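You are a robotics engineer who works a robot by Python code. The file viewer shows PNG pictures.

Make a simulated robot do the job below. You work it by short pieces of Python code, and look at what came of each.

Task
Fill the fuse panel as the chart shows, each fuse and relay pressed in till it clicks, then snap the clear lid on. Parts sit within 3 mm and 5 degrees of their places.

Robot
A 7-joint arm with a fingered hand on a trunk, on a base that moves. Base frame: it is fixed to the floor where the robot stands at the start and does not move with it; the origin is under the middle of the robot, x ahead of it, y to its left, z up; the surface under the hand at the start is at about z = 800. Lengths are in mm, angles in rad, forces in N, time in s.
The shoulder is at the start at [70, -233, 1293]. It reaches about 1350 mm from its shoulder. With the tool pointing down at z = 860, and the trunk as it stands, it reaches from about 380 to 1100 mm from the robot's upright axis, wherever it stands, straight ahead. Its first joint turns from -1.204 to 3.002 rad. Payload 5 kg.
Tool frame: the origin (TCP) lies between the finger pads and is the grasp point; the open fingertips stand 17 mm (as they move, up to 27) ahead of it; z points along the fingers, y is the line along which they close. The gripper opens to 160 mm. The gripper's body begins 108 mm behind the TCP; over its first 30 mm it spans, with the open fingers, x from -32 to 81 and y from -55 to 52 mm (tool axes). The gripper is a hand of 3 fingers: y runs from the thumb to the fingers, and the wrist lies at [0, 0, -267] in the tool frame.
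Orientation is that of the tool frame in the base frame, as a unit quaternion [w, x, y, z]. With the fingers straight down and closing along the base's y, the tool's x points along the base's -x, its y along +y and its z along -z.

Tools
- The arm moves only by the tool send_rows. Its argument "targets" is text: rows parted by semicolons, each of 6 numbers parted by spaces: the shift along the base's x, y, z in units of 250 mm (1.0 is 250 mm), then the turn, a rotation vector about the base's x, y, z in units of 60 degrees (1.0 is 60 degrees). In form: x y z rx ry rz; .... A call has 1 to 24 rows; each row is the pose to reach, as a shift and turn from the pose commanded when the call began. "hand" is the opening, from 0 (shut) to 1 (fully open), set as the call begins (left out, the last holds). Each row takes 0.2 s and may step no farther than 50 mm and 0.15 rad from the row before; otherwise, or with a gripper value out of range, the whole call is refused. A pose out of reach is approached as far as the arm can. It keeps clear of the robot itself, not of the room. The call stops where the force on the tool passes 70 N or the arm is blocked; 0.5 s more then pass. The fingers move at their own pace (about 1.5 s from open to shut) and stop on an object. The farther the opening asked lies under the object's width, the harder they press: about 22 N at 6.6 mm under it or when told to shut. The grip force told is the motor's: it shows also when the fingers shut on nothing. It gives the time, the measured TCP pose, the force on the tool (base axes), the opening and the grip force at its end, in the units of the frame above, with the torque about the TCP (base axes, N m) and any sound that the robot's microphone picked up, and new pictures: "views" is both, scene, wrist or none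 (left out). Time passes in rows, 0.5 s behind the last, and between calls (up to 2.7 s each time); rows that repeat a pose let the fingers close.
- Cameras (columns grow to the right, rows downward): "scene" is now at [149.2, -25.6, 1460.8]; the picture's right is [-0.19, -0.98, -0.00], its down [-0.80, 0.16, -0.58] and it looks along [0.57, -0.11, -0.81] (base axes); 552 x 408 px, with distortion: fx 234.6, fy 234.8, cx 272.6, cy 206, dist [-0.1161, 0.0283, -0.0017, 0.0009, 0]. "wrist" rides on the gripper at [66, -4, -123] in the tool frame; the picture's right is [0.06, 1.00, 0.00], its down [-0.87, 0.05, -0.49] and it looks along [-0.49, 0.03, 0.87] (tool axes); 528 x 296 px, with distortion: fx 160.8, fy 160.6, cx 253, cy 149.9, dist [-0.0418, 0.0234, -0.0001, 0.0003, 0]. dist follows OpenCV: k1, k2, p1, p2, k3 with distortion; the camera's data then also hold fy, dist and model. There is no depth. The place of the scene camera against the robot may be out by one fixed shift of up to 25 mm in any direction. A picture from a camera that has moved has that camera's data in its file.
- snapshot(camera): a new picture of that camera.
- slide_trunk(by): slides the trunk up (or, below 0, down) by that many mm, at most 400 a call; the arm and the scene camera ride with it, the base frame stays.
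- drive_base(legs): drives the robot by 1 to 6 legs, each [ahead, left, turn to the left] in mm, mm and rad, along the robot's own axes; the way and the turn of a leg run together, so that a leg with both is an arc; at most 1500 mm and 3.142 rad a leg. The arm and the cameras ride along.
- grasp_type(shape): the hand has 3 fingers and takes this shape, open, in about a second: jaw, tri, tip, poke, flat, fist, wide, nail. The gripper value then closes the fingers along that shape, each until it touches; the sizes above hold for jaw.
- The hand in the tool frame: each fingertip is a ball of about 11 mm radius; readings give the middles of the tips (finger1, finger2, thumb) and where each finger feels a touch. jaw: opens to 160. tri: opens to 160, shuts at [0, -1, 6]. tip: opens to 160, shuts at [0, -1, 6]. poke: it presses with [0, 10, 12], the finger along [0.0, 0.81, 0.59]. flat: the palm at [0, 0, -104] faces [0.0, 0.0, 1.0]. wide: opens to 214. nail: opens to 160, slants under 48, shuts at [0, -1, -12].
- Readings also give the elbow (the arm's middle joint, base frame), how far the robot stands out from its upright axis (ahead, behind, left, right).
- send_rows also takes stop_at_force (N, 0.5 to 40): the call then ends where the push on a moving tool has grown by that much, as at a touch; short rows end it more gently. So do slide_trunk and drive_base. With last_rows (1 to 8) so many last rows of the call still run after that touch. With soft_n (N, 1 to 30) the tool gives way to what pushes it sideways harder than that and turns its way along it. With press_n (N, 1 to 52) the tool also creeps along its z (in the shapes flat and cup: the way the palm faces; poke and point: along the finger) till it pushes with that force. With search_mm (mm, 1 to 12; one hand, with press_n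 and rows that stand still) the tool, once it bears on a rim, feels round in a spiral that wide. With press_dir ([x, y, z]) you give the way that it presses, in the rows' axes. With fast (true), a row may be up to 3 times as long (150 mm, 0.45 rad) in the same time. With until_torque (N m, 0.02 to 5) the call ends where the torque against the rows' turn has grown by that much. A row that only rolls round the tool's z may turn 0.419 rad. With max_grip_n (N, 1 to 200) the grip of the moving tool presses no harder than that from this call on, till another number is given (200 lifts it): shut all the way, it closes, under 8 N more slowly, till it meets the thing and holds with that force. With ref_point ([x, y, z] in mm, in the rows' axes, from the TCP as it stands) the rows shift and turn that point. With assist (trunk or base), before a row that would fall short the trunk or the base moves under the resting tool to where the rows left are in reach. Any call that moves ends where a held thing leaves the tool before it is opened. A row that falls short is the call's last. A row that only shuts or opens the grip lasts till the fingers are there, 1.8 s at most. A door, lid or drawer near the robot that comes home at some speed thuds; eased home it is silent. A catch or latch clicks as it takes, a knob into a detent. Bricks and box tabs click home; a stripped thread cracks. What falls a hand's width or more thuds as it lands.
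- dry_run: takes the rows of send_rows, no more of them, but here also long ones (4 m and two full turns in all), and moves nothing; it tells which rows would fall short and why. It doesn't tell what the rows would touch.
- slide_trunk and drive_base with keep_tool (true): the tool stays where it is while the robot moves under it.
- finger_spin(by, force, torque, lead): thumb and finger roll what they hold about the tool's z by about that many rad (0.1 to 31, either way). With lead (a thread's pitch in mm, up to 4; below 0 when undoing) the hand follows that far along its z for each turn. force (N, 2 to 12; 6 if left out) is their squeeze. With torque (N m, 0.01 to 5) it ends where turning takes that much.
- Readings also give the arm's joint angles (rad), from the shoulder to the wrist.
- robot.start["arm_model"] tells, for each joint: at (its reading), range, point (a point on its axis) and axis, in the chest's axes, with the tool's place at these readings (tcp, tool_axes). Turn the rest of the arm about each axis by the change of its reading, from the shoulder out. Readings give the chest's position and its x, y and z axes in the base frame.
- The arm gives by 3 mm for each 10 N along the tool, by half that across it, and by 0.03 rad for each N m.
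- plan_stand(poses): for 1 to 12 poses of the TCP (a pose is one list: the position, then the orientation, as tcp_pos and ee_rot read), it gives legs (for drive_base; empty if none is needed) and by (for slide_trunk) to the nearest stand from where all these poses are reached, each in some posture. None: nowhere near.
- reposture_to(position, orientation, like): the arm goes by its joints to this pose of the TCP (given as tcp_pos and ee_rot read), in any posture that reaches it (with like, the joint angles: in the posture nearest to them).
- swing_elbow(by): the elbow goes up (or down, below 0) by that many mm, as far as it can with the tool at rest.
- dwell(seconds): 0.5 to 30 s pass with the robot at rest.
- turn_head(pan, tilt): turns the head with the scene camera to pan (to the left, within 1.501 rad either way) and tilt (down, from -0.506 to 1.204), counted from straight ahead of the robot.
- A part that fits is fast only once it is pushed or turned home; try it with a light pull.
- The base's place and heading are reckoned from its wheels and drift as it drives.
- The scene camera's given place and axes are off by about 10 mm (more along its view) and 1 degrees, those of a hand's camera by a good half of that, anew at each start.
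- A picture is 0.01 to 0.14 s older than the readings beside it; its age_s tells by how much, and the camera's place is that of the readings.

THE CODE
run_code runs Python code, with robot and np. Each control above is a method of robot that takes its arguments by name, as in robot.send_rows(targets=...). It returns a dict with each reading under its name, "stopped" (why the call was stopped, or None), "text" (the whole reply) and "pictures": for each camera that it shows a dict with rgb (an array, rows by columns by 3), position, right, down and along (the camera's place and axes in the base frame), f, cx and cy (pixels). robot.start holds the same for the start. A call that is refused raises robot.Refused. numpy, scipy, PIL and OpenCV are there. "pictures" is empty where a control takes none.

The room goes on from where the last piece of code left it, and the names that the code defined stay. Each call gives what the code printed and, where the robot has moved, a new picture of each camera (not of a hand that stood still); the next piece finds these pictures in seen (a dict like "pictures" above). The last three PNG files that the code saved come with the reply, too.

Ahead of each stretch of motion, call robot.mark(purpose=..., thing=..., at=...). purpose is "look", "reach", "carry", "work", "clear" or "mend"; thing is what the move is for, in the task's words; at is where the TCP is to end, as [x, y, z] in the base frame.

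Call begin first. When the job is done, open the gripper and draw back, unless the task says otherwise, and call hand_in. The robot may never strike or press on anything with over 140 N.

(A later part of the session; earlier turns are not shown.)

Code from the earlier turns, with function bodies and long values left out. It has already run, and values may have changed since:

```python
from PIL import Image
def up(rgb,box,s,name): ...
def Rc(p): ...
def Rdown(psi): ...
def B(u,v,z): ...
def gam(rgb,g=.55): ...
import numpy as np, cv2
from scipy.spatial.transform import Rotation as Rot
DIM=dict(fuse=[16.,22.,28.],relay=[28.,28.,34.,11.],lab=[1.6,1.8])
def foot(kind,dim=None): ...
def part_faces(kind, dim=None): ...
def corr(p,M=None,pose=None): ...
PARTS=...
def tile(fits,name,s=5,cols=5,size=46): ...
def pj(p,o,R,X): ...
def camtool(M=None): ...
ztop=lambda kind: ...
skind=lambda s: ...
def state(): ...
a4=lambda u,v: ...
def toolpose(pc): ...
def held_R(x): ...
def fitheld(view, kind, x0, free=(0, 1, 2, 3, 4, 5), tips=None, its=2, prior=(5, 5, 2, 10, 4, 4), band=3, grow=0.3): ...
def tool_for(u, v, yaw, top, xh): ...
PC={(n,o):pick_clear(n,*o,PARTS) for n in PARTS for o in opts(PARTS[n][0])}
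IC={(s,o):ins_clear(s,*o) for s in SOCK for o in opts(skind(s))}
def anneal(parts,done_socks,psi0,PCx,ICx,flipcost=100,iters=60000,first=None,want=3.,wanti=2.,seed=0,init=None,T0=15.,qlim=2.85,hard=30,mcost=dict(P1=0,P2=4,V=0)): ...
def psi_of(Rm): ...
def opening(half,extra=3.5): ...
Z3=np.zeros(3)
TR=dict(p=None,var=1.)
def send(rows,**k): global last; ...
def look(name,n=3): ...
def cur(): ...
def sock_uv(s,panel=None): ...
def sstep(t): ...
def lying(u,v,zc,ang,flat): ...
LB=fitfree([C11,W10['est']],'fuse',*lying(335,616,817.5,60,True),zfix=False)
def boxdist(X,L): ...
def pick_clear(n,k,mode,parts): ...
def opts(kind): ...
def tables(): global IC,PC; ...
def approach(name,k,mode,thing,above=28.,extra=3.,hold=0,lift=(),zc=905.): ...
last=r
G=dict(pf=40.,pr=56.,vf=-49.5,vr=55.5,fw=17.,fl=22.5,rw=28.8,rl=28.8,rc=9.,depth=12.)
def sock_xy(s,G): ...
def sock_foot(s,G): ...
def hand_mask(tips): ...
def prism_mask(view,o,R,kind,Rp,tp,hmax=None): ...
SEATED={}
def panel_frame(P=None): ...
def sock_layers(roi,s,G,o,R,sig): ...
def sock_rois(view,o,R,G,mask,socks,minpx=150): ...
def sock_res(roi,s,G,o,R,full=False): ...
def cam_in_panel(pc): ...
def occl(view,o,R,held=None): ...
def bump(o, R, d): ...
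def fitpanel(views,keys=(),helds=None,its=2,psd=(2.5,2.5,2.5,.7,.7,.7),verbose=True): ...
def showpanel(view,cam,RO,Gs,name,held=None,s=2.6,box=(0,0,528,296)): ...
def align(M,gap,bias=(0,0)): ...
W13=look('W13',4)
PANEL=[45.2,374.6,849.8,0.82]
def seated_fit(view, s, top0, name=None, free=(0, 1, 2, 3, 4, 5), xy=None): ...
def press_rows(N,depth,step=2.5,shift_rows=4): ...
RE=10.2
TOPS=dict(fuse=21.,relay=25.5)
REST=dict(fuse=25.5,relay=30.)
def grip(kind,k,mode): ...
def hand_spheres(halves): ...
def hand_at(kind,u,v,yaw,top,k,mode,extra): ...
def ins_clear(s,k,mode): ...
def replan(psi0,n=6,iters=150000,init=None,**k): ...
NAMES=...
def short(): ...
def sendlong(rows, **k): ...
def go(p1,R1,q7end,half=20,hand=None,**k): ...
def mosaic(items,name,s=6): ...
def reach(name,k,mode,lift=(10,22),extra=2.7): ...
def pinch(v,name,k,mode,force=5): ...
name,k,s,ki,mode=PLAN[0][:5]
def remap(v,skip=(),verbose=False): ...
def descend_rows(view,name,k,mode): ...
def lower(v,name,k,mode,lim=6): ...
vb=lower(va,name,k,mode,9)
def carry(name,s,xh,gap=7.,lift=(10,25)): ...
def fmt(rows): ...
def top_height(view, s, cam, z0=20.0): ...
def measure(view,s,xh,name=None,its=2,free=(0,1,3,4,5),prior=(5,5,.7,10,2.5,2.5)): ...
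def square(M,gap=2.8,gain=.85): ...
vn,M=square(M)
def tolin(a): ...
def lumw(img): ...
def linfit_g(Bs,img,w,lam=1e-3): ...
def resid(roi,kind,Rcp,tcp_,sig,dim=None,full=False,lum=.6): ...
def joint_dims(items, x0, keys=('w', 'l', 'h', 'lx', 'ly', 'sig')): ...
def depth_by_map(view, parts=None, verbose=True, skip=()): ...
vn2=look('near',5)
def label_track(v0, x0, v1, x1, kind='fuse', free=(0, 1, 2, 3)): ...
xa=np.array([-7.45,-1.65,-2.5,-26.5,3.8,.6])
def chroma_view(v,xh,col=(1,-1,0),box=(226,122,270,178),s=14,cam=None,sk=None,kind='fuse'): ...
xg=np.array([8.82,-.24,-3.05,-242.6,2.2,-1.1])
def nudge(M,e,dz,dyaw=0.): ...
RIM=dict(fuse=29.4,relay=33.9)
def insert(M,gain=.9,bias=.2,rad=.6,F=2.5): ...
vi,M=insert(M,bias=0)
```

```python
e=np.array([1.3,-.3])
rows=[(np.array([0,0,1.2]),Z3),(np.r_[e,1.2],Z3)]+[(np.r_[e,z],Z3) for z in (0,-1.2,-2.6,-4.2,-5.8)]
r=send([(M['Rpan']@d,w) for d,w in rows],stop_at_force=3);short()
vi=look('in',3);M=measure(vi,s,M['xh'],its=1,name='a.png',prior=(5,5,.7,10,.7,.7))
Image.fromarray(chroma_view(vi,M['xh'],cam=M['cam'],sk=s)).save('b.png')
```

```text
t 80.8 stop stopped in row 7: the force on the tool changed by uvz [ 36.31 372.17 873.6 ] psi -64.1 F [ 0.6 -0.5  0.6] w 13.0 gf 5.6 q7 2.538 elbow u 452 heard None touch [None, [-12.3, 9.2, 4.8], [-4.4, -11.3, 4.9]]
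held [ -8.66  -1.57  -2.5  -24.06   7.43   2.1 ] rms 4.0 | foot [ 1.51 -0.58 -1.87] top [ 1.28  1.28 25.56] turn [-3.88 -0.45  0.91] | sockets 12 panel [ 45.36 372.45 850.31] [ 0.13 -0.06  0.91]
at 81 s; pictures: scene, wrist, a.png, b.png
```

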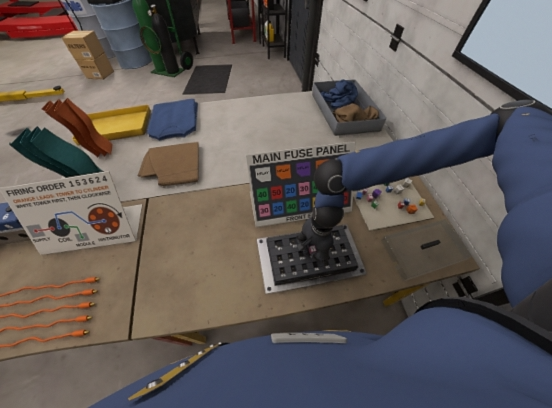

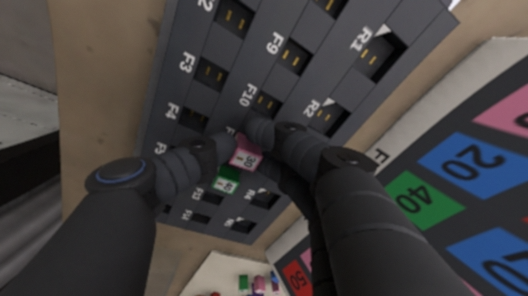

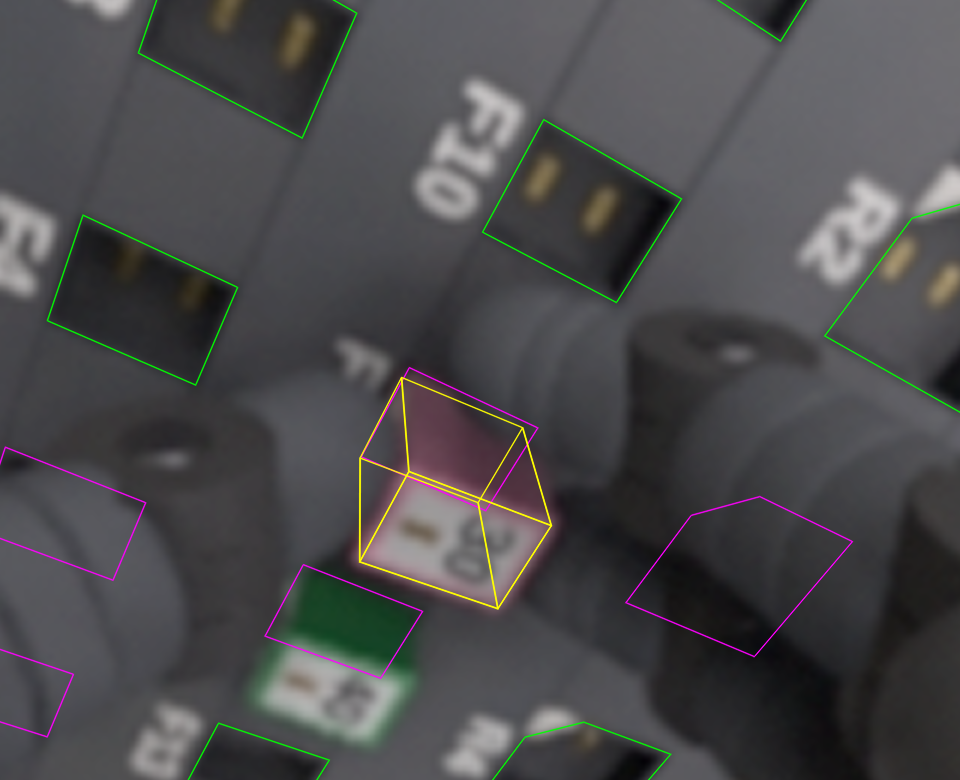

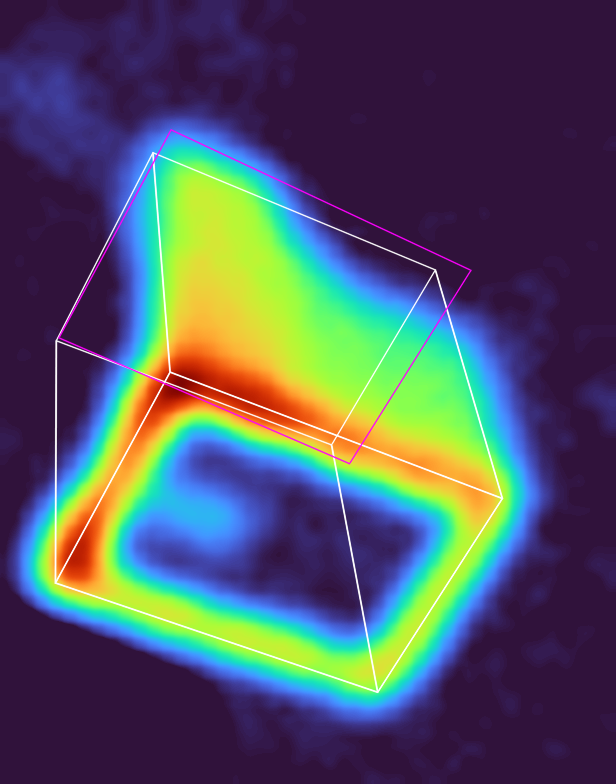

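```python
def release(name,s,k,mode,extra=1.8,shift=Z3):
    kd=skind(s);half=grip(kd,k,mode)[1]
    robot.mark(purpose='work',thing=NAMES[name[0]],at=B(*sock_uv(s),PANEL[2]+TOPS[kd]+14).tolist())
    up_=M['ptool'][2];rise=REST[kd]+20.5-up_
    r=send([(shift*.5,Z3),(shift,Z3)]+[(shift+[0,0,rise*a],Z3) for a in (.35,.78,1)],hand=opening(half,extra));short()
    v=look('free',3);N=seated_fit(v,s,REST[kd],'b.png',free=(0,1,3,4,5));return v,N
TOPS=dict(fuse=17.5,relay=22.)
vf,N=release(name,s,k,mode)
vf['block']=hand_mask(vf['tips']);ot,Rt=camtool();cam=(N['ptool']+N['Rtool']@ot,N['Rtool']@Rt)
print('F11 by place',top_height(vf,'F11',cam,25.5),'F12',top_height(vf,'F12',cam,18.))
up(gam(vf['rgb'],.7),(190,90,310,195),9,'c.png')
```

```text
t 82.9 stop  uvz [ 37.98 371.82 896.58] psi -64.1 F [-0.2 -0.2  0.6] w 19.4 gf 0.0 q7 2.58 elbow u 452 heard None touch None
F11 top at [ 1.18  1.5  25.58] sd [0.11 0.12 0.  ] turn [-2.97  3.22  0.8 ] rms 3.5 tool [-7.38 -0.46 47.21]
F11 by place 28.351061794892914 F12 17.780239554490834
at 83 s; pictures: scene, wrist, b.png, c.png
```

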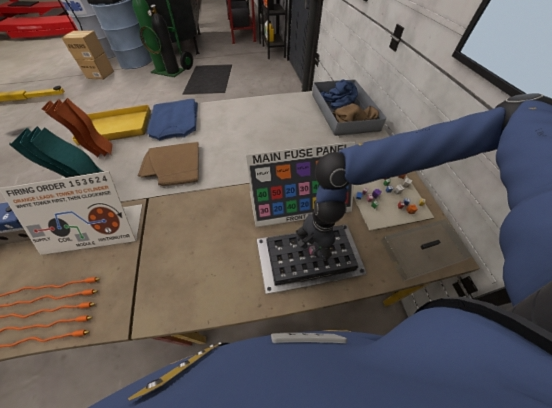

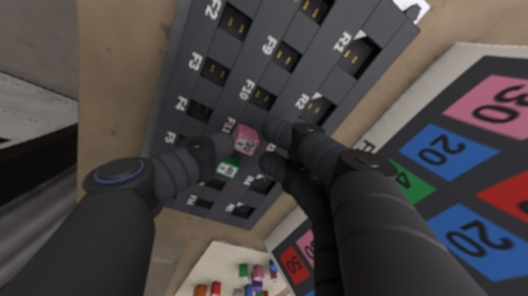

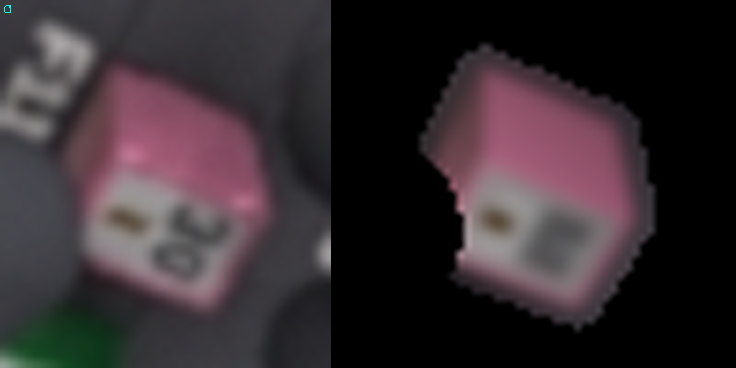

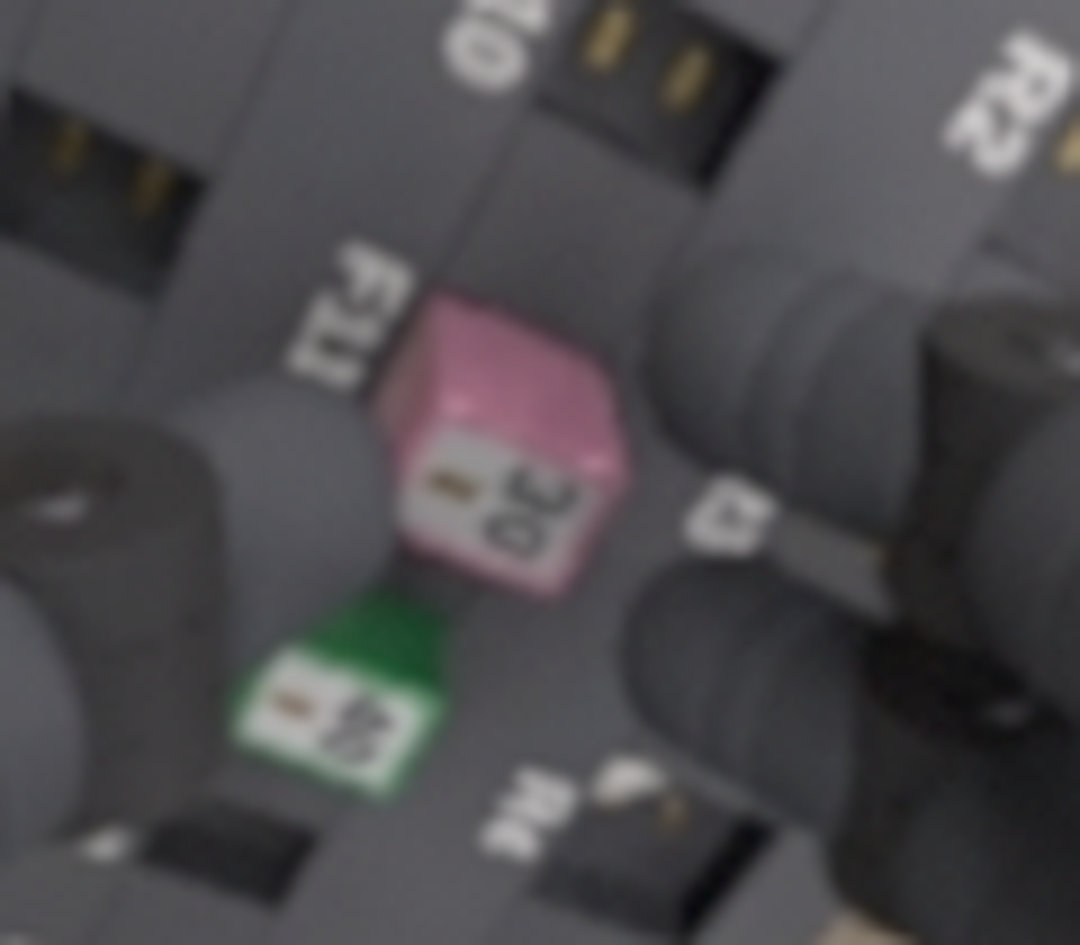

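```python
THUMB=np.array([-.8,-7.8,18.5])
def press(N,force=20,step=2.6):
    kd=skind(N['s']);tip=N['ptool']+N['Rtool']@THUMB;c=(sock_xy(N['s'],G)+N['top'][:2])/2;d=np.r_[c-tip[:2],0];gap=tip[2]-N['top'][2]
    upx=max(0,4-gap);rows=[(N['Rpan']@d*sstep((i+1)/3)+[0,0,upx],Z3) for i in range(3)];L=gap+upx+8+force*.45+2;n=int(np.ceil(L/step))
    rows+=[(rows[-1][0]+[0,0,-L*(i+1)/n],Z3) for i in range(n)]
    r=send(rows,hand=0,stop_at_force=force);short()
    v=look('pressed',2);SEATED[N['s']]=TOPS[kd]
    cams,_,RO=fitpanel([v['est']],its=1,verbose=False);o,R=cams[0];ot,Rt=camtool();Rtool=R@Rt.T;ptool=o-Rtool@ot
    print('  tool over panel',round(ptool[2],1),'heard',r.get('heard'),'tips',r['fingertips']);return v
vp=press(N)
up(gam(vp['rgb'],.7),(190,90,310,195),7,'c.png')
```

```text
t 86.0 stop stopped in row 12: the force on the tool changed b uvz [ 42.42 377.04 884.1 ] psi -64.0 F [ 0.2 -0.4  3.3] w 0.0 gf 5.1 q7 2.531 elbow u 457 heard snap touch [None, None, [2.6, -3.8, 12.6]]
  tool over panel 34.2 heard snap tips [[14.4, 5.9, 6.3], [-14.8, 6.1, 5.5], [-0.6, -6.4, 3.2]]
at 86 s; pictures: scene, wrist, c.png
```

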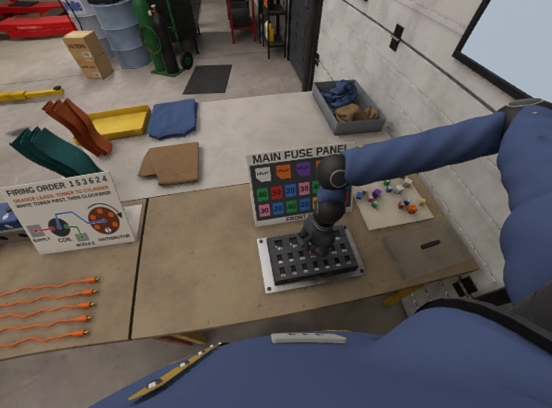

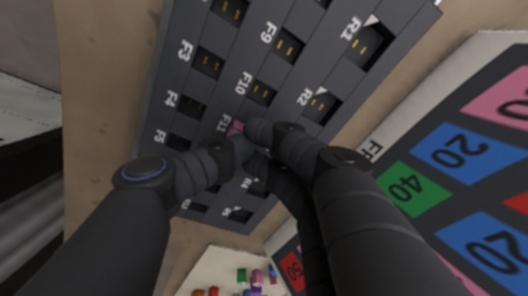

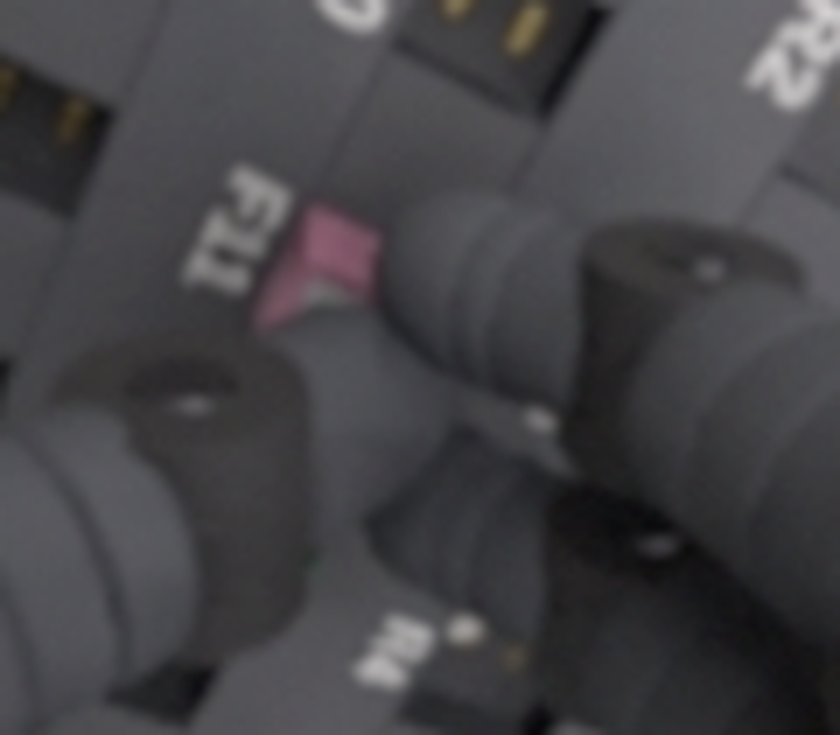

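```python
DZ=3.5;ZTOPT=.8
_hs=hand_spheres
def hand_spheres(halves):
    S=_hs(halves).copy();S[:,2]+=DZ;return S
def hand_at(kind,u,v,yaw,top,k,mode,extra):
    xh,half=grip(kind,k,mode);c,Rt=tool_for(u,v,yaw,top,xh);S=hand_spheres([half+extra]*3)
    S=np.r_[S,hand_spheres([half,7.,half] if mode=='P1' else [7.,half,half])]
    return c+S[:,:3]@Rt.T,S[:,3]
LB['c']=LB['c']+B(-.5,2,0)
tables()
for s_ in ('F4','F11','R3'): print(s_,[(str(o[0])+o[1],{m:round(d,1) for m,d in IC[s_,o].items() if d<3}) for o in opts(skind(s_)) if o[1]!='P2'])
def replan(psi0,n=6,iters=120000,init=None,p2=1.5,**k):
    res=[]
    for sd in range(n):
        res.append(anneal(PARTS,list(SEATED),psi0,PC,IC,seed=sd,iters=iters,hard=5,T0=5,mcost=dict(P1=0,P2=p2),init=init,**k))
    print([round(r[0],1) for r in res]);P=min(res)[1]
    for q in P: print(q)
    return P
PLAN=replan(-1.1,8)
```

```text
F4 [('0P1', {'F11': 2.4, 'F5': -6.8}), ('1P1', {'F3': -0.3, 'F11': -0.7, 'F5': -0.1}), ('2P1', {'F3': -6.8, 'F11': 2.7}), ('3P1', {'F3': -0.1, 'F5': -0.3})]
F11 [('0P1', {'F4': 2.7, 'F12': -6.8, 'R3': 2.8}), ('1P1', {'F10': -0.3, 'F12': -0.1}), ('2P1', {'F10': -6.8, 'F4': 2.4}), ('3P1', {'F10': -0.1, 'F4': -0.7, 'F12': -0.3})]
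R3 [('0P1', {'R4': 2.7}), ('1P1', {}), ('2P1', {'R2': 2.7}), ('3P1', {})]
[36.6, 36.6, 36.4, 36.6, 36.4, 36.6, 38.0, 36.4]
('W1', 1, 'R1', 1, 'P1', -99, -19, 9, 9)
('V', 2, 'R3', 2, 'P1', -81, 71, 9, 9)
('p2', 3, 'F1', 3, 'P2', 157, 206, 9, 9)
('b3', 0, 'F2', 0, 'P1', 154, 248, 9, 9)
('g3', 0, 'F3', 0, 'P1', 167, 248, 9, 9)
('b4', 2, 'F4', 2, 'P2', 170, 112, 9, 9)
('O1', 2, 'R2', 2, 'P1', 68, 71, 9, 9)
('W2', 1, 'R5', 1, 'P1', 25, -19, 9, 9)
('b2', 2, 'F10', 2, 'P1', -94, 68, 9, 9)
('r2', 0, 'F9', 0, 'P2', 39, -68, 9, 9)
('y2', 2, 'F5', 2, 'P2', -103, 112, 9, 9)
('O2', 1, 'R4', 1, 'P1', 130, -19, 9, 9)
('p1', 1, 'F6', 1, 'P1', -37, -26, 5.9, -0.3)
('g2', 2, 'F8', 2, 'P1', -82, 68, 9, 9)
('r1', 2, 'F7', 2, 'P2', 99, 112, 9, 9)
at 86 s; pictures: none, as the robot has not moved
```

```python
def grip(kind,k,mode):
    wd=DIM[kind][1] if k%2==0 else DIM[kind][0]
    D=wd+2*RE;s=np.arcsin(15/D);sg=1 if mode=='P1' else -1;off=0.
    if kind=='relay': off=2.5 if (k in (0,1))==(mode=='P1') else 1.2
    return np.array([sg*(7.5+off*np.cos(s))+.1,-.3-off*np.sin(s),ZTOPT,-90.*k+sg*(np.degrees(s)+1.),0,0]),np.sqrt(D*D-225)/2
def lower(v,name,k,mode,lim=6):
    z=depth_by_map(v)
    if z is not None and z[1]<1.2:
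        pc=v['est'];dz=z[0]-toolpose(pc)[0][2];v['est']=corr(pc,pose=(np.array(pc['position'])+[0,0,dz],Rc(pc)));TR['p'][2]+=dz;TR['var']=.15
    rows,F=descend_rows(v,name,k,mode)
    if F['rms']>7 or np.linalg.norm(rows[-1][0][:2])>lim: tile({'a':F},'b.png',8,1);raise RuntimeError('fit doubtful')
    PARTS[name]=F['P'];zpred=TR['p'][2]+rows[-1][0][2]
    r=send(rows,stop_at_force=4);short()
    if r['stopped']: raise RuntimeError(r['stopped'])
    v2=look('low');z2=depth_by_map(v2);zs=[zpred] if z2 is None or z2[1]>1.2 else [zpred,z2[0]]
    v2['ztop']=float(np.mean(zs)-ztop(PARTS[name][0])-.55);return v2
def pinch(v,name,k,mode,force=5):
    kd=PARTS[name][0];x0=grip(kd,k,mode)[0];xs=x0.copy();xs[2]=v['ztop']
    Rw=toolpose(v['est'])[1];tl=np.degrees(Rot.from_matrix(Rw.T@Rdown(psi_of(Rw)).as_matrix()).as_rotvec());xs[4:]=tl[:2]
    h=fitheld(v,kd,xs,free=(0,1,3),grow=-.5);e=h['x']-x0
    print('before the pinch off by',e[:4],'rms',round(h['rms'],1))
    if np.linalg.norm(e[:2])>2.5 or abs(e[3])>6: raise RuntimeError('off')
    d=cur()[1].apply([e[0]*.7,e[1]*.7,0]);d[2]=0
    if np.linalg.norm(d)<.5: d=Z3
    r=send([(d,Z3)]*3,hand=0,max_grip_n=force);short()
    if r['finger_force']<force*.7: r=send([(Z3,Z3)]*2);short()
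    v2=look('shut');x1=x0.copy();x1[2]=xs[2];x1[4]=2.5;x1[5]=-np.sign(x0[0])*1.1;x1[4:]+=xs[4:]
    h2=fitheld(v2,kd,x1,grow=-.5,free=(0,1,3,4,5),prior=(5,5,.7,10,2,1.2));print('held',h2['x'],'rms',round(h2['rms'],1),'tips',last['fingertips'])
    return v2,h2
name,k,s,ki,mode=PLAN[0][:5]
va=reach(name,k,mode);vb=lower(va,name,k,mode);vc,h=pinch(vb,name,k,mode);mosaic([va,vb,vc],'a.png',5);tile(dict(a=h),'b.png',7,1)
```

```text
transit rows 20 turn -35 chart clearance 43 bulge 0
t 90.3 stop  uvz [538.57 612.63 867.87] psi -99.7 F [0.4 0.4 0.3] w 27.5 gf 0.1 q7 1.95 elbow u 563 heard None touch None
  by the map: ['b3', 'g3', 'r2', 'W1', 'r1'] camera off [ 0.64 -1.44 -1.9 ] sd z 0.43 worst px 0.37 tool over fuse tops 28.64
W1 seen at [528.45 610.96 -82.15] rms 4.7 move [ -0.12  -3.33 -23.34] turn [ 0.32  0.2  -1.86]
t 92.0 stop  uvz [538.43 609.82 842.66] psi -101.4 F [-0.4  0.   1.1] w 27.5 gf 0.1 q7 1.976 elbow u 564 heard None touch None
  by the map: ['g3', 'r2', 'W1', 'r1', 'y2'] camera off [-0.2  -1.41 -0.09] sd z 0.35 worst px 0.63 tool over fuse tops 5.41
before the pinch off by [-0.76  0.2  -0.5   0.54] rms 6.0
t 93.3 stop  uvz [538.61 609.92 842.99] psi -101.4 F [-0.7  0.6  0.9] w 16.4 gf 5.1 q7 1.976 elbow u 564 heard None touch [[12.5, 13.4, 7.8], None, [3.9, -14.4, 4.5]]
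held [  9.71  -1.39   0.3  -70.96   2.24  -1.5 ] rms 5.4 tips [[15.0, 21.8, 5.3], [-15.2, 8.8, 5.8], [0.0, -24.2, 4.9]]
at 93 s; pictures: scene, wrist, a.png, b.png
```

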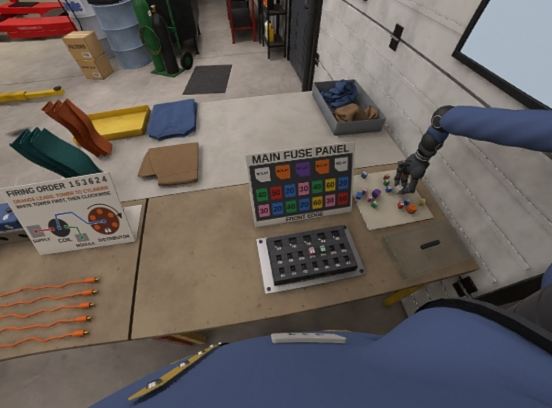

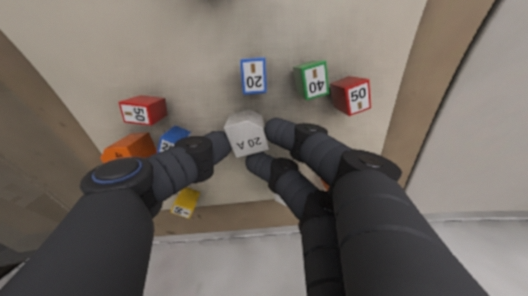

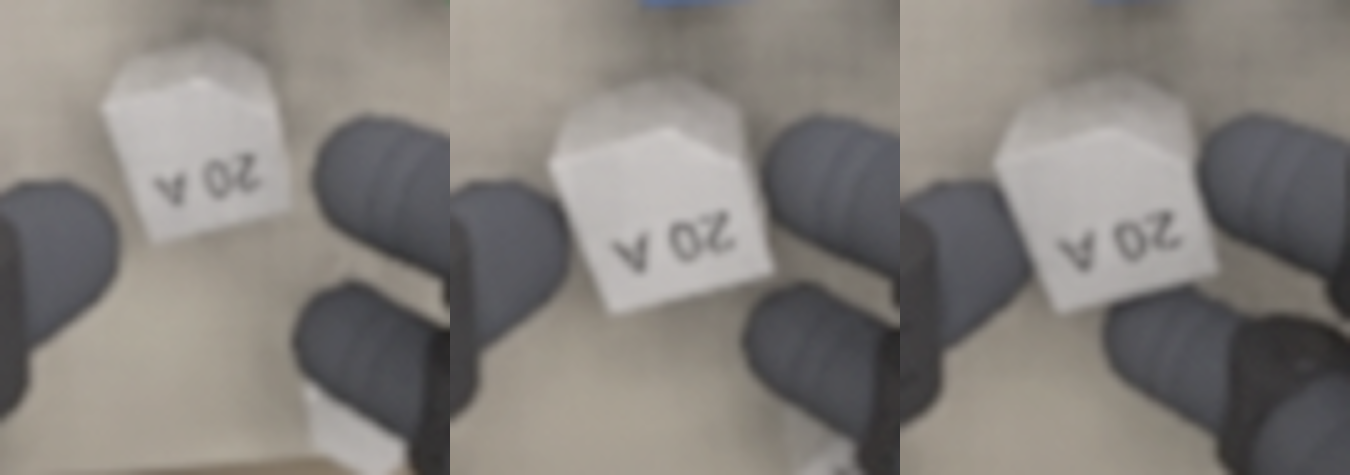

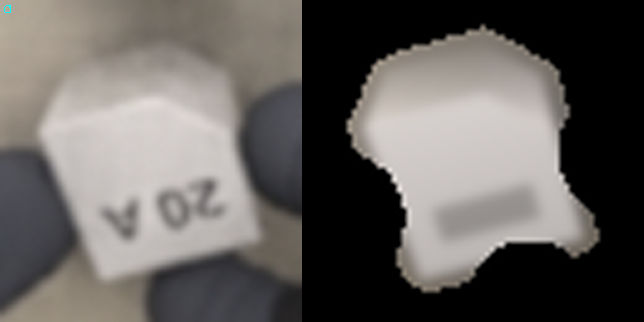

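```python
STAT=[]
def logmove(M0,M1,d,w,tag):
    got=M1['ptool']-M0['ptool'];gw=Rot.from_matrix(M1['Rtool']@M0['Rtool'].T).as_rotvec();d=M0['Rpan'].T@d;w=M0['Rpan'].T@w
    print('  ',tag,'asked',d,np.degrees(w),'miss',got-d,np.degrees(gw-w));STAT.append((tag,d,w,got-d,gw-w))
def square(M,over=3.2):
    kd=skind(M['s']);d,w=align(M,RIM[kd]+over-foot(kd)[1])
    if np.linalg.norm(w[:2])<np.radians(1.0):
        w=np.r_[0,0,w[2]];arm=M['Rtool']@M['xh'][:3];e=-M['bot'][:2]-np.cross(w,arm)[:2];d=M['Rpan']@np.r_[e,RIM[kd]+over-M['top'][2]]
    r=send([(np.r_[d[:2]*.75,d[2]*.1],w*.75),(np.r_[d[:2],d[2]*.3],w),(np.r_[d[:2],d[2]*.7],w),(d,w)]);short()
    v=look('near',4);M1=measure(v,M['s'],M['xh'],its=1,name='a.png',prior=(5,5,.7,10,1.5,1.));logmove(M,M1,d,w,'square');return v,M1
vh=carry(name,s,h['x'],gap=RIM['relay']+11-32)
M=measure(vh,s,h['x'],prior=(5,5,.7,10,2,1.5));tile(dict(a=M['hh']),'b.png',7,1)
vn,M=square(M)
Image.fromarray(chroma_view(vn,M['xh'],(.33,.33,.33),(218,104,280,166),12,M['cam'],s,'relay')).save('c.png')
```

```text
transit rows 22 turn 83 chart clearance 30 bulge 0.25
t 98.1 stop  uvz [-65.04 437.34 896.59] psi -18.6 F [ 0.2  0.6 -1. ] w 13.4 gf 5.3 q7 1.813 elbow u 359 heard None touch [[11.7, 14.8, 7.2], None, [3.2, -12.8, 4.7]]
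held [  9.91  -0.18   0.3  -66.43   1.7   -2.06] rms 4.9 | foot [-2.81  1.93 15.25] top [-2.44  1.5  47.25] turn [0.79 0.64 4.27] | sockets 15 panel [ 46.76 372.83 849.36] [ 0.06 -0.03  0.88]
t 99.2 stop  uvz [-62.35 436.76 886.52] psi -22.9 F [-0.1 -0.3 -0.4] w 13.4 gf 4.8 q7 1.883 elbow u 355 heard None touch [[11.7, 14.3, 6.6], None, [3.6, -12.8, 5.3]]
held [  9.66  -0.54   0.3  -67.03   0.93  -1.6 ] rms 5.1 | foot [0.14 0.78 4.45] top [ 0.5   0.79 36.44] turn [-0.02  0.65 -0.73] | sockets 12 panel [ 46.74 372.37 850.43] [ 0.05 -0.14  0.83]
   square asked [  3.14  -1.76 -10.24] [-0.79 -0.64 -4.27] miss [ 0.09  0.7  -0.61] [ 0.11 -0.23 -0.12]
at 99 s; pictures: scene, wrist, b.png, a.png, c.png
```

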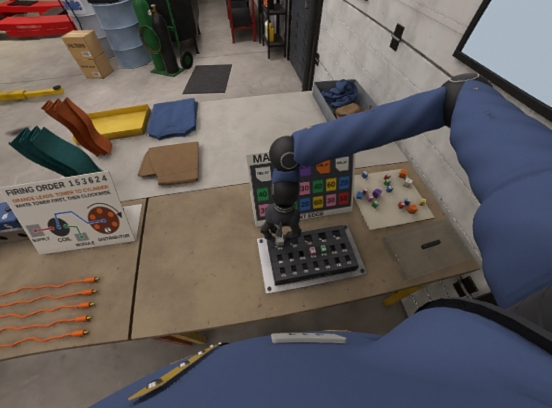

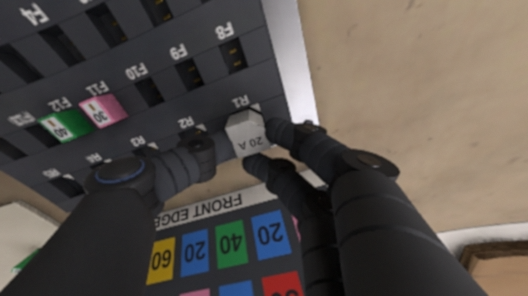

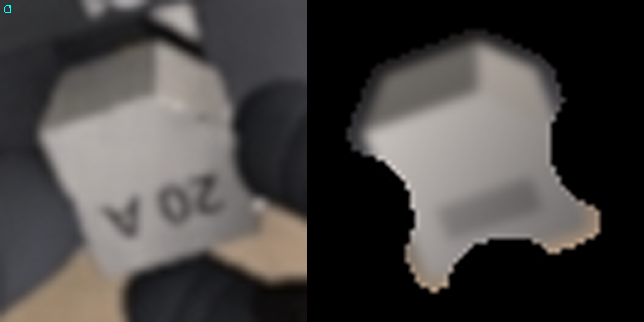

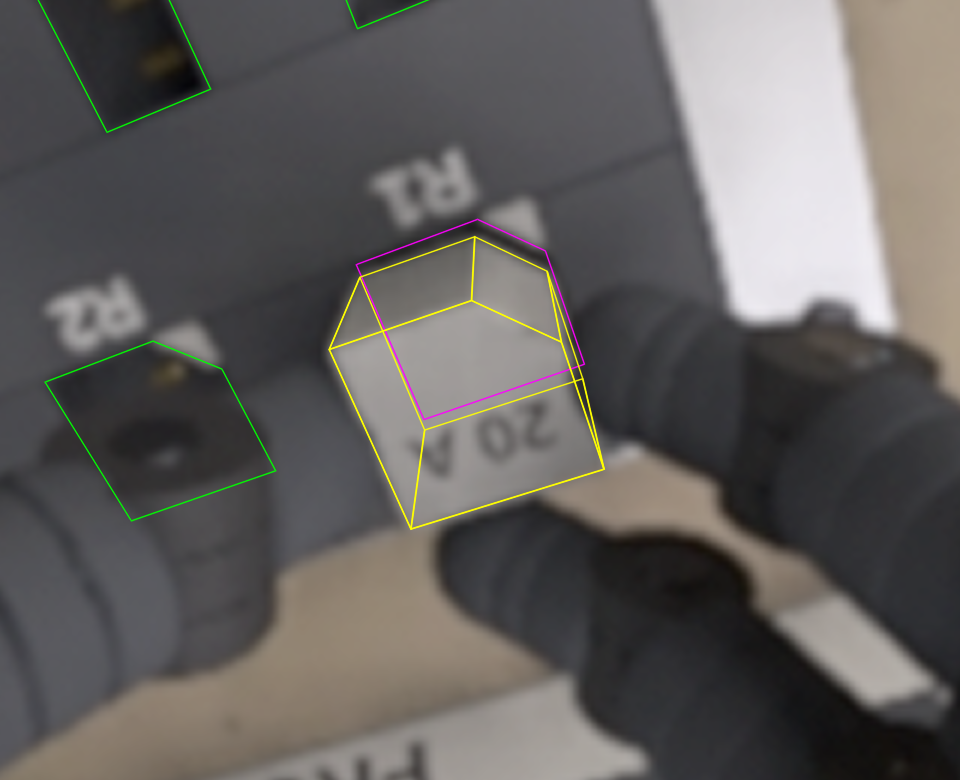

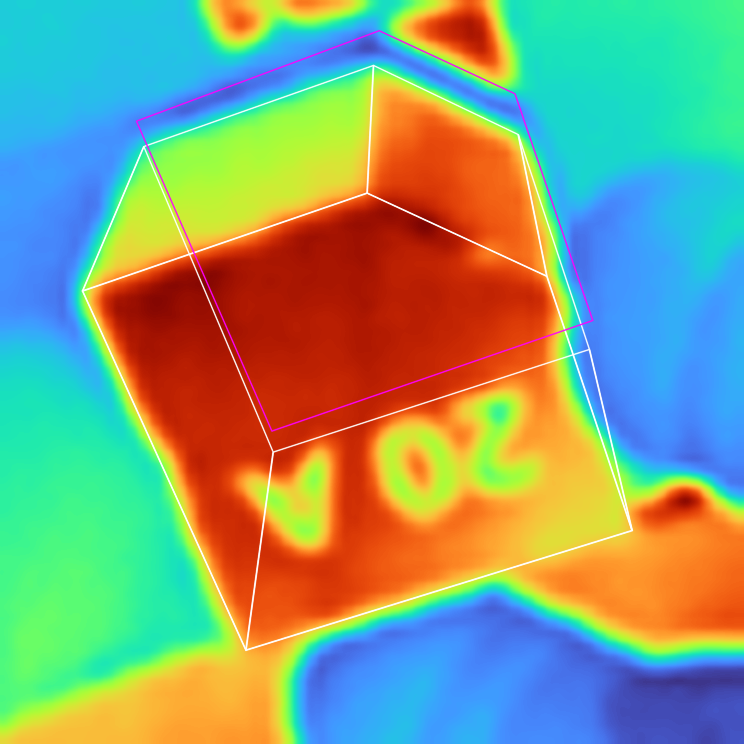

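```python
def insert(M,gain=1.,bias=0.,F=1.8,lift=0.):
    kd=skind(M['s']);away=-(M['Rtool'][:2,0]);e=-(M['bot'][:2]*.8+M['top'][:2]*.2)*gain+away*bias
    z0=M['top'][2];zs=[]
    rows=[(np.array([0,0,lift]),Z3)] if lift else []
    zs=[min(z0+lift,max(RIM[kd]+1.2,z0-1.2))]+[RIM[kd]+a for a in (.4,-.4,-1.2,-2.4,-4,-5.6)]
    rows+=[(np.r_[e,z-z0],Z3) for z in zs]
    rows=[(M['Rpan']@d,w) for d,w in rows]
    r=send(rows,stop_at_force=F);short()
    v=look('in',3);M1=measure(v,M['s'],M['xh'],its=1,name='a.png',free=(0,1,3,4,5),prior=(5,5,.7,10,1.,1.))
    d=rows[-1][0].copy();d[2]=M1['ptool'][2]-M['ptool'][2];logmove(M,M1,d,Z3,'insert');return v,M1
vi,M2=insert(M)
```

```text
t 100.9 stop stopped in row 6: the force on the tool changed by uvz [-62.73 435.75 883.6 ] psi -22.9 F [ 0.   0.6 -0.2] w 13.4 gf 5.2 q7 1.883 elbow u 352 heard None touch [[12.0, 14.3, 7.2], None, [3.6, -12.6, 4.8]]
held [  9.54  -0.74   0.3  -67.4    0.33  -2.14] rms 5.5 | foot [-0.14 -0.59  1.67] top [ 0.39 -1.04 33.66] turn [ 0.79  0.95 -1.07] | sockets 12 panel [ 46.67 373.66 850.35] [-0.1   0.    0.92]
   insert asked [-0.2  -0.78 -2.75] [0. 0. 0.] miss [-0.14 -1.08 -0.  ] [ 0.09 -0.04  0.04]
at 101 s; pictures: scene, wrist, a.png
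```

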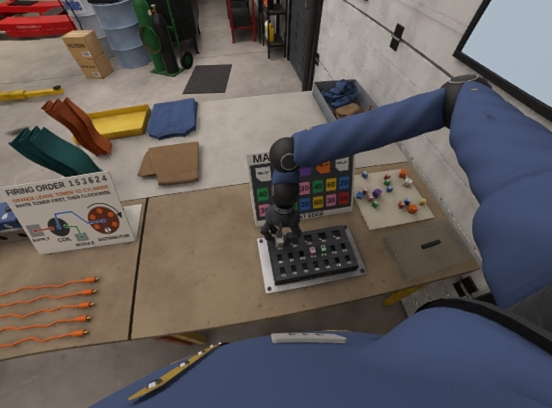

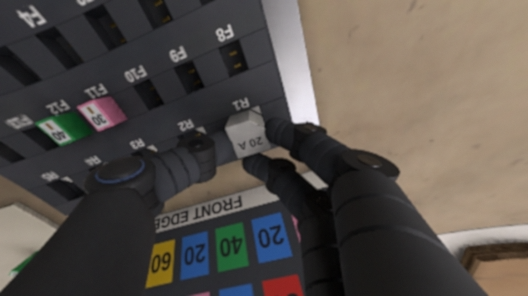

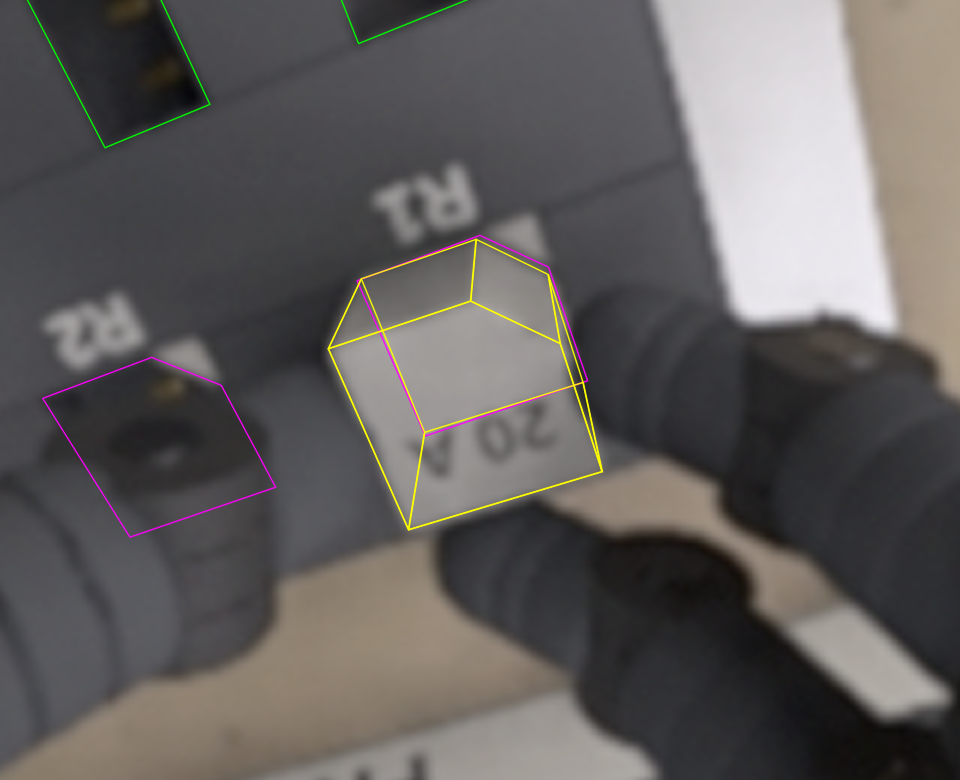

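```python
RIM['relay']=33.7
def insert(M,e=None,gain=.7,F=3.,lift=0.,rad=.85):
    kd=skind(M['s'])
    if e is None: e=-(M['bot'][:2]*.8+M['top'][:2]*.2)*gain
    e=np.array(e,float);z0=M['top'][2];R_=RIM[kd];rows=[]
    if lift: rows.append(np.r_[e,lift])
    elif z0>R_+1.2: rows.append(np.r_[e,R_+.8-z0])
    a0=np.arctan2(e[1],e[0])
    for i,(rr,z) in enumerate([(0,0.),(1,-.5),(1,-.7),(1,-.85),(1,-1.),(1,-1.1),(1,-1.2),(.5,-1.4),(0,-2.2),(0,-3.6),(0,-5.8)]):
        a=a0+(i-1)*np.pi/3;rows.append(np.r_[e+rad*rr*np.array([np.cos(a),np.sin(a)]),R_+z-z0])
    rows=[(M['Rpan']@d,Z3) for d in rows]
    r=send(rows,stop_at_force=F);short()
    v=look('in',3);M1=measure(v,M['s'],M['xh'],its=1,name='a.png',free=(0,1,3,4,5),prior=(5,5,.7,10,1.,1.))
    d=rows[-1][0].copy();d[2]=M1['ptool'][2]-M['ptool'][2];logmove(M,M1,d,Z3,'insert');return v,M1
M=M2;vi,M2=insert(M,e=[-.1,.85],lift=.6)
```

```text
t 103.4 stop stopped in row 10: the force on the tool changed b uvz [-63.  437.  882.4] psi -22.9 F [-1.1  0.6  0.6] w 13.4 gf 4.7 q7 1.876 elbow u 354 heard None touch [[12.7, 13.7, 7.1], None, [3.8, -12.9, 5.1]]
held [  9.26  -0.81   0.3  -67.27   0.49  -0.2 ] rms 5.8 | foot [ 0.14 -0.59  0.  ] top [ 1.05  0.05 31.99] turn [-1.15  1.62 -0.91] | sockets 11 panel [ 46.31 372.53 850.1 ] [-0.03 -0.05  0.78]
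   insert asked [-0.1   0.84 -1.69] [0. 0. 0.] miss [ 0.58  0.01 -0.  ] [-0.11  0.05 -0.  ]
at 103 s; pictures: scene, wrist, a.png
```

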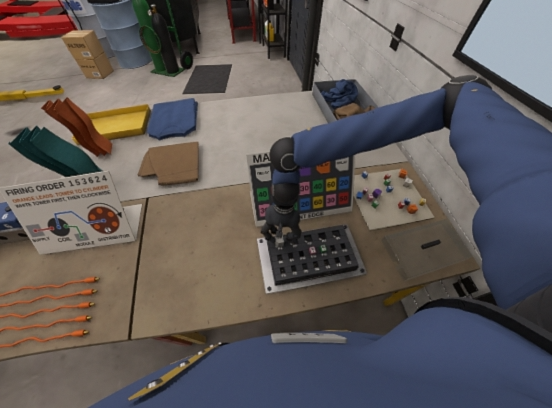

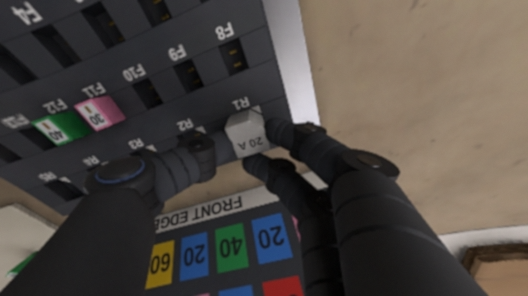

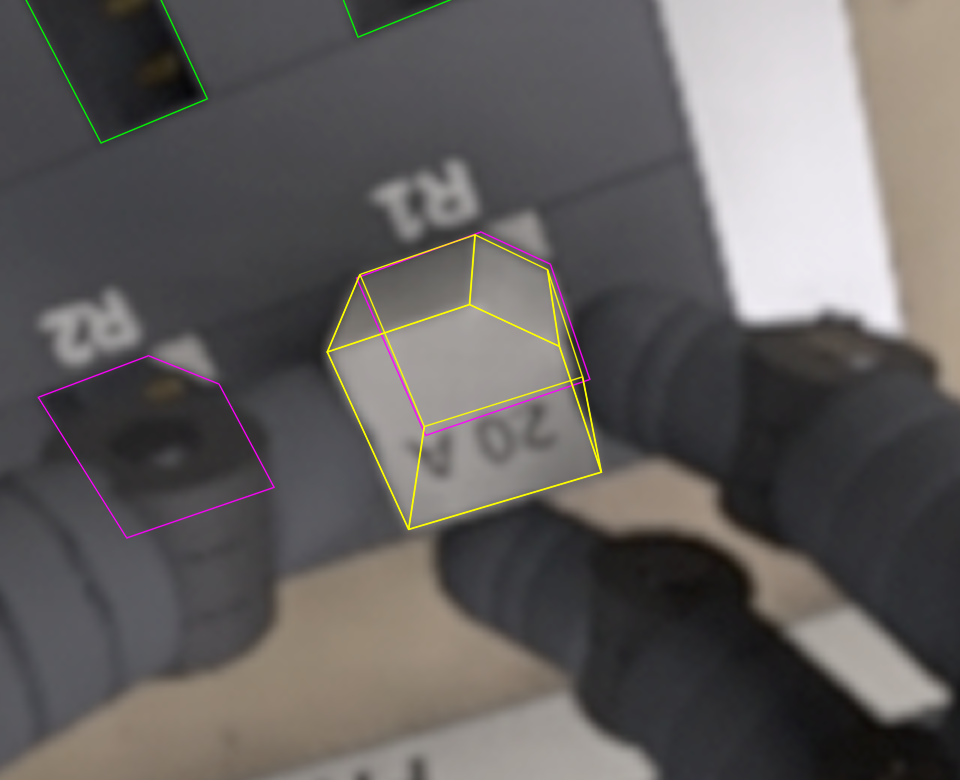

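```python
import inspect
v=look('in',6);Mx=measure(v,'R1',M2['xh'],its=2,name='a.png',free=(0,1,3,4,5),prior=(5,5,.7,10,2.,2.))
from PIL import Image
im=v['rgb'] if isinstance(v['rgb'],np.ndarray) else None
im=np.clip(im,0,255).astype(np.uint8)
Image.fromarray(im[60:230,150:370]).resize((220*5,170*5),Image.BICUBIC).save('b.png')
s=robot.snapshot(camera='scene')
sp=s['pictures']['scene'] if 'pictures' in s else s
Image.fromarray(sp['rgb']).resize((1104,816),Image.BICUBIC).save('c.png')
state()
```

```text
held [  9.27  -0.78   0.3  -67.17   0.53  -0.14] rms 5.6 | foot [ 0.07 -0.63  0.08] top [ 0.96  0.   32.06] turn [-1.14  1.59 -0.76] | sockets 12 panel [ 46.45 372.06 849.94] [-0.13 -0.04  0.73]
t 103.4 stop stopped in row 10: the force on the tool changed by as much as was asked; the commanded pose now lies on the row's line, as far along as the tool got uvz [-62.42 435.56 881.82] psi -22.86 tilt [-2.28 -1.13] F [-1.15  0.62  0.6 ] w 13.4 gf 4.7 
  tips [[14.8, 22.1, 7.9], [-14.7, 6.2, 4.6], [-0.1, -21.7, 4.3]] q [1.374, 0.625, -1.899, 2.131, -1.234, -0.353, 1.876] elbow [ 354.  449. 1370.]
   {'touch': [[12.7, 13.7, 7.1], None, [3.8, -12.9, 5.1]], 'stopped in row 10': "the force on the tool changed by as much as was asked; the commanded pose now lies on the row's line, as far along as the tool got"}
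at 103 s; pictures: a.png, b.png, c.png
```

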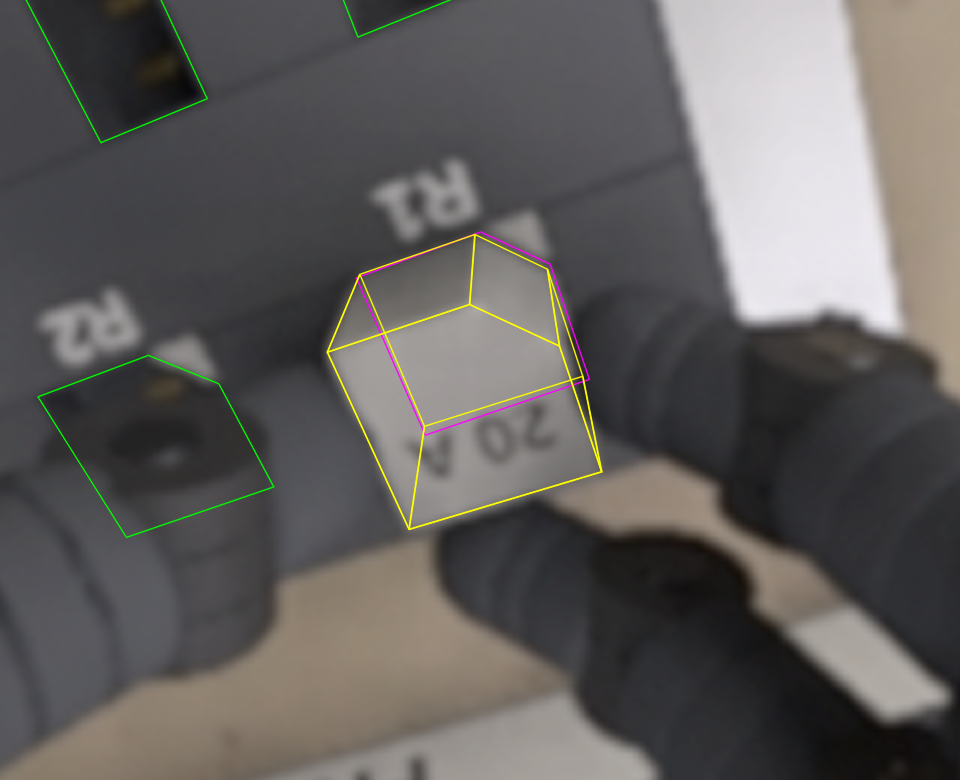

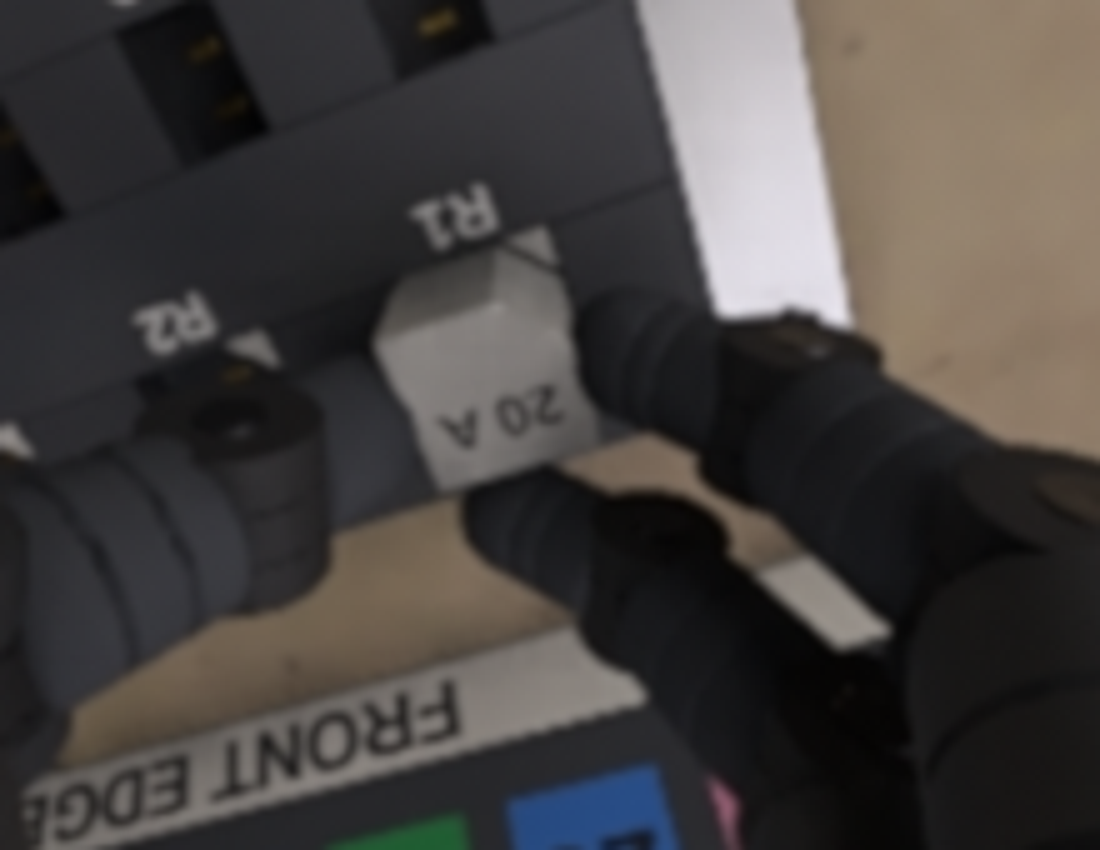

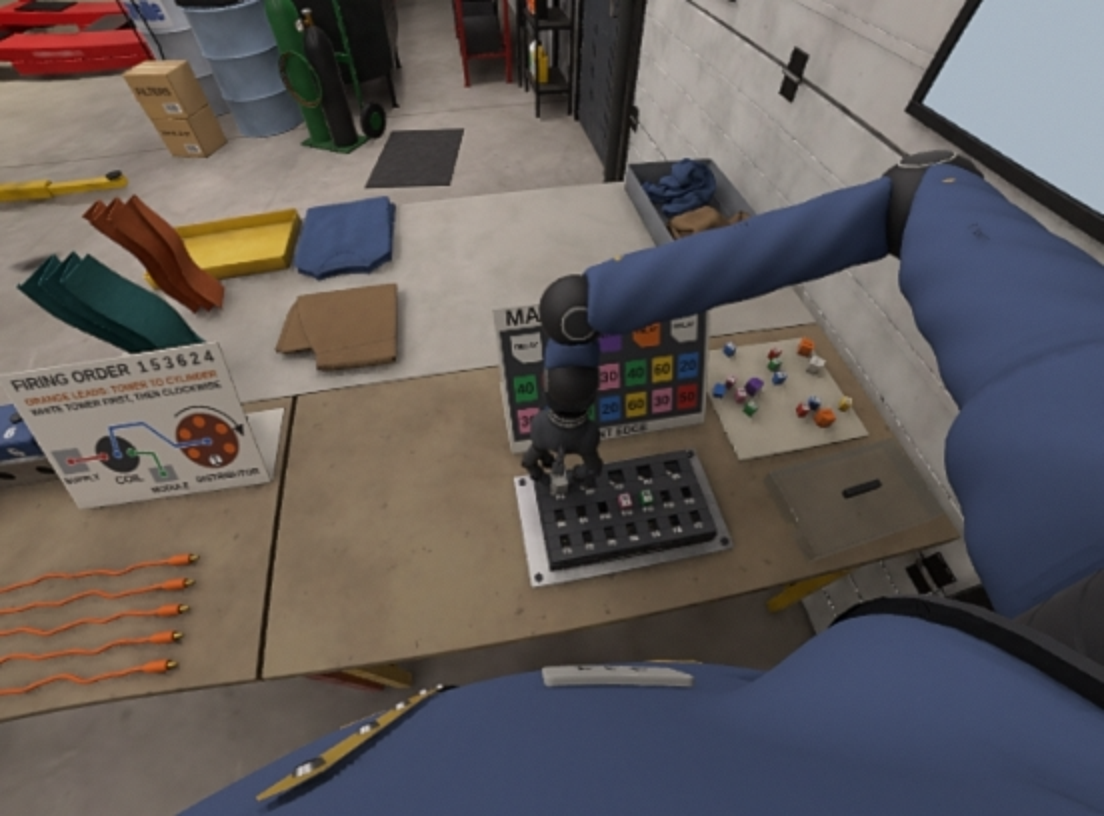

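```python
v=look('in',10)
im=np.clip(v['rgb'],0,255).astype(float)
c=im[95:165,215:295]
c=(np.clip(c/170,0,1)**.75*255).astype(np.uint8)
Image.fromarray(c).resize((80*13,70*13),Image.LANCZOS).save('b.png')
```

```text
at 103 s; pictures: b.png
```

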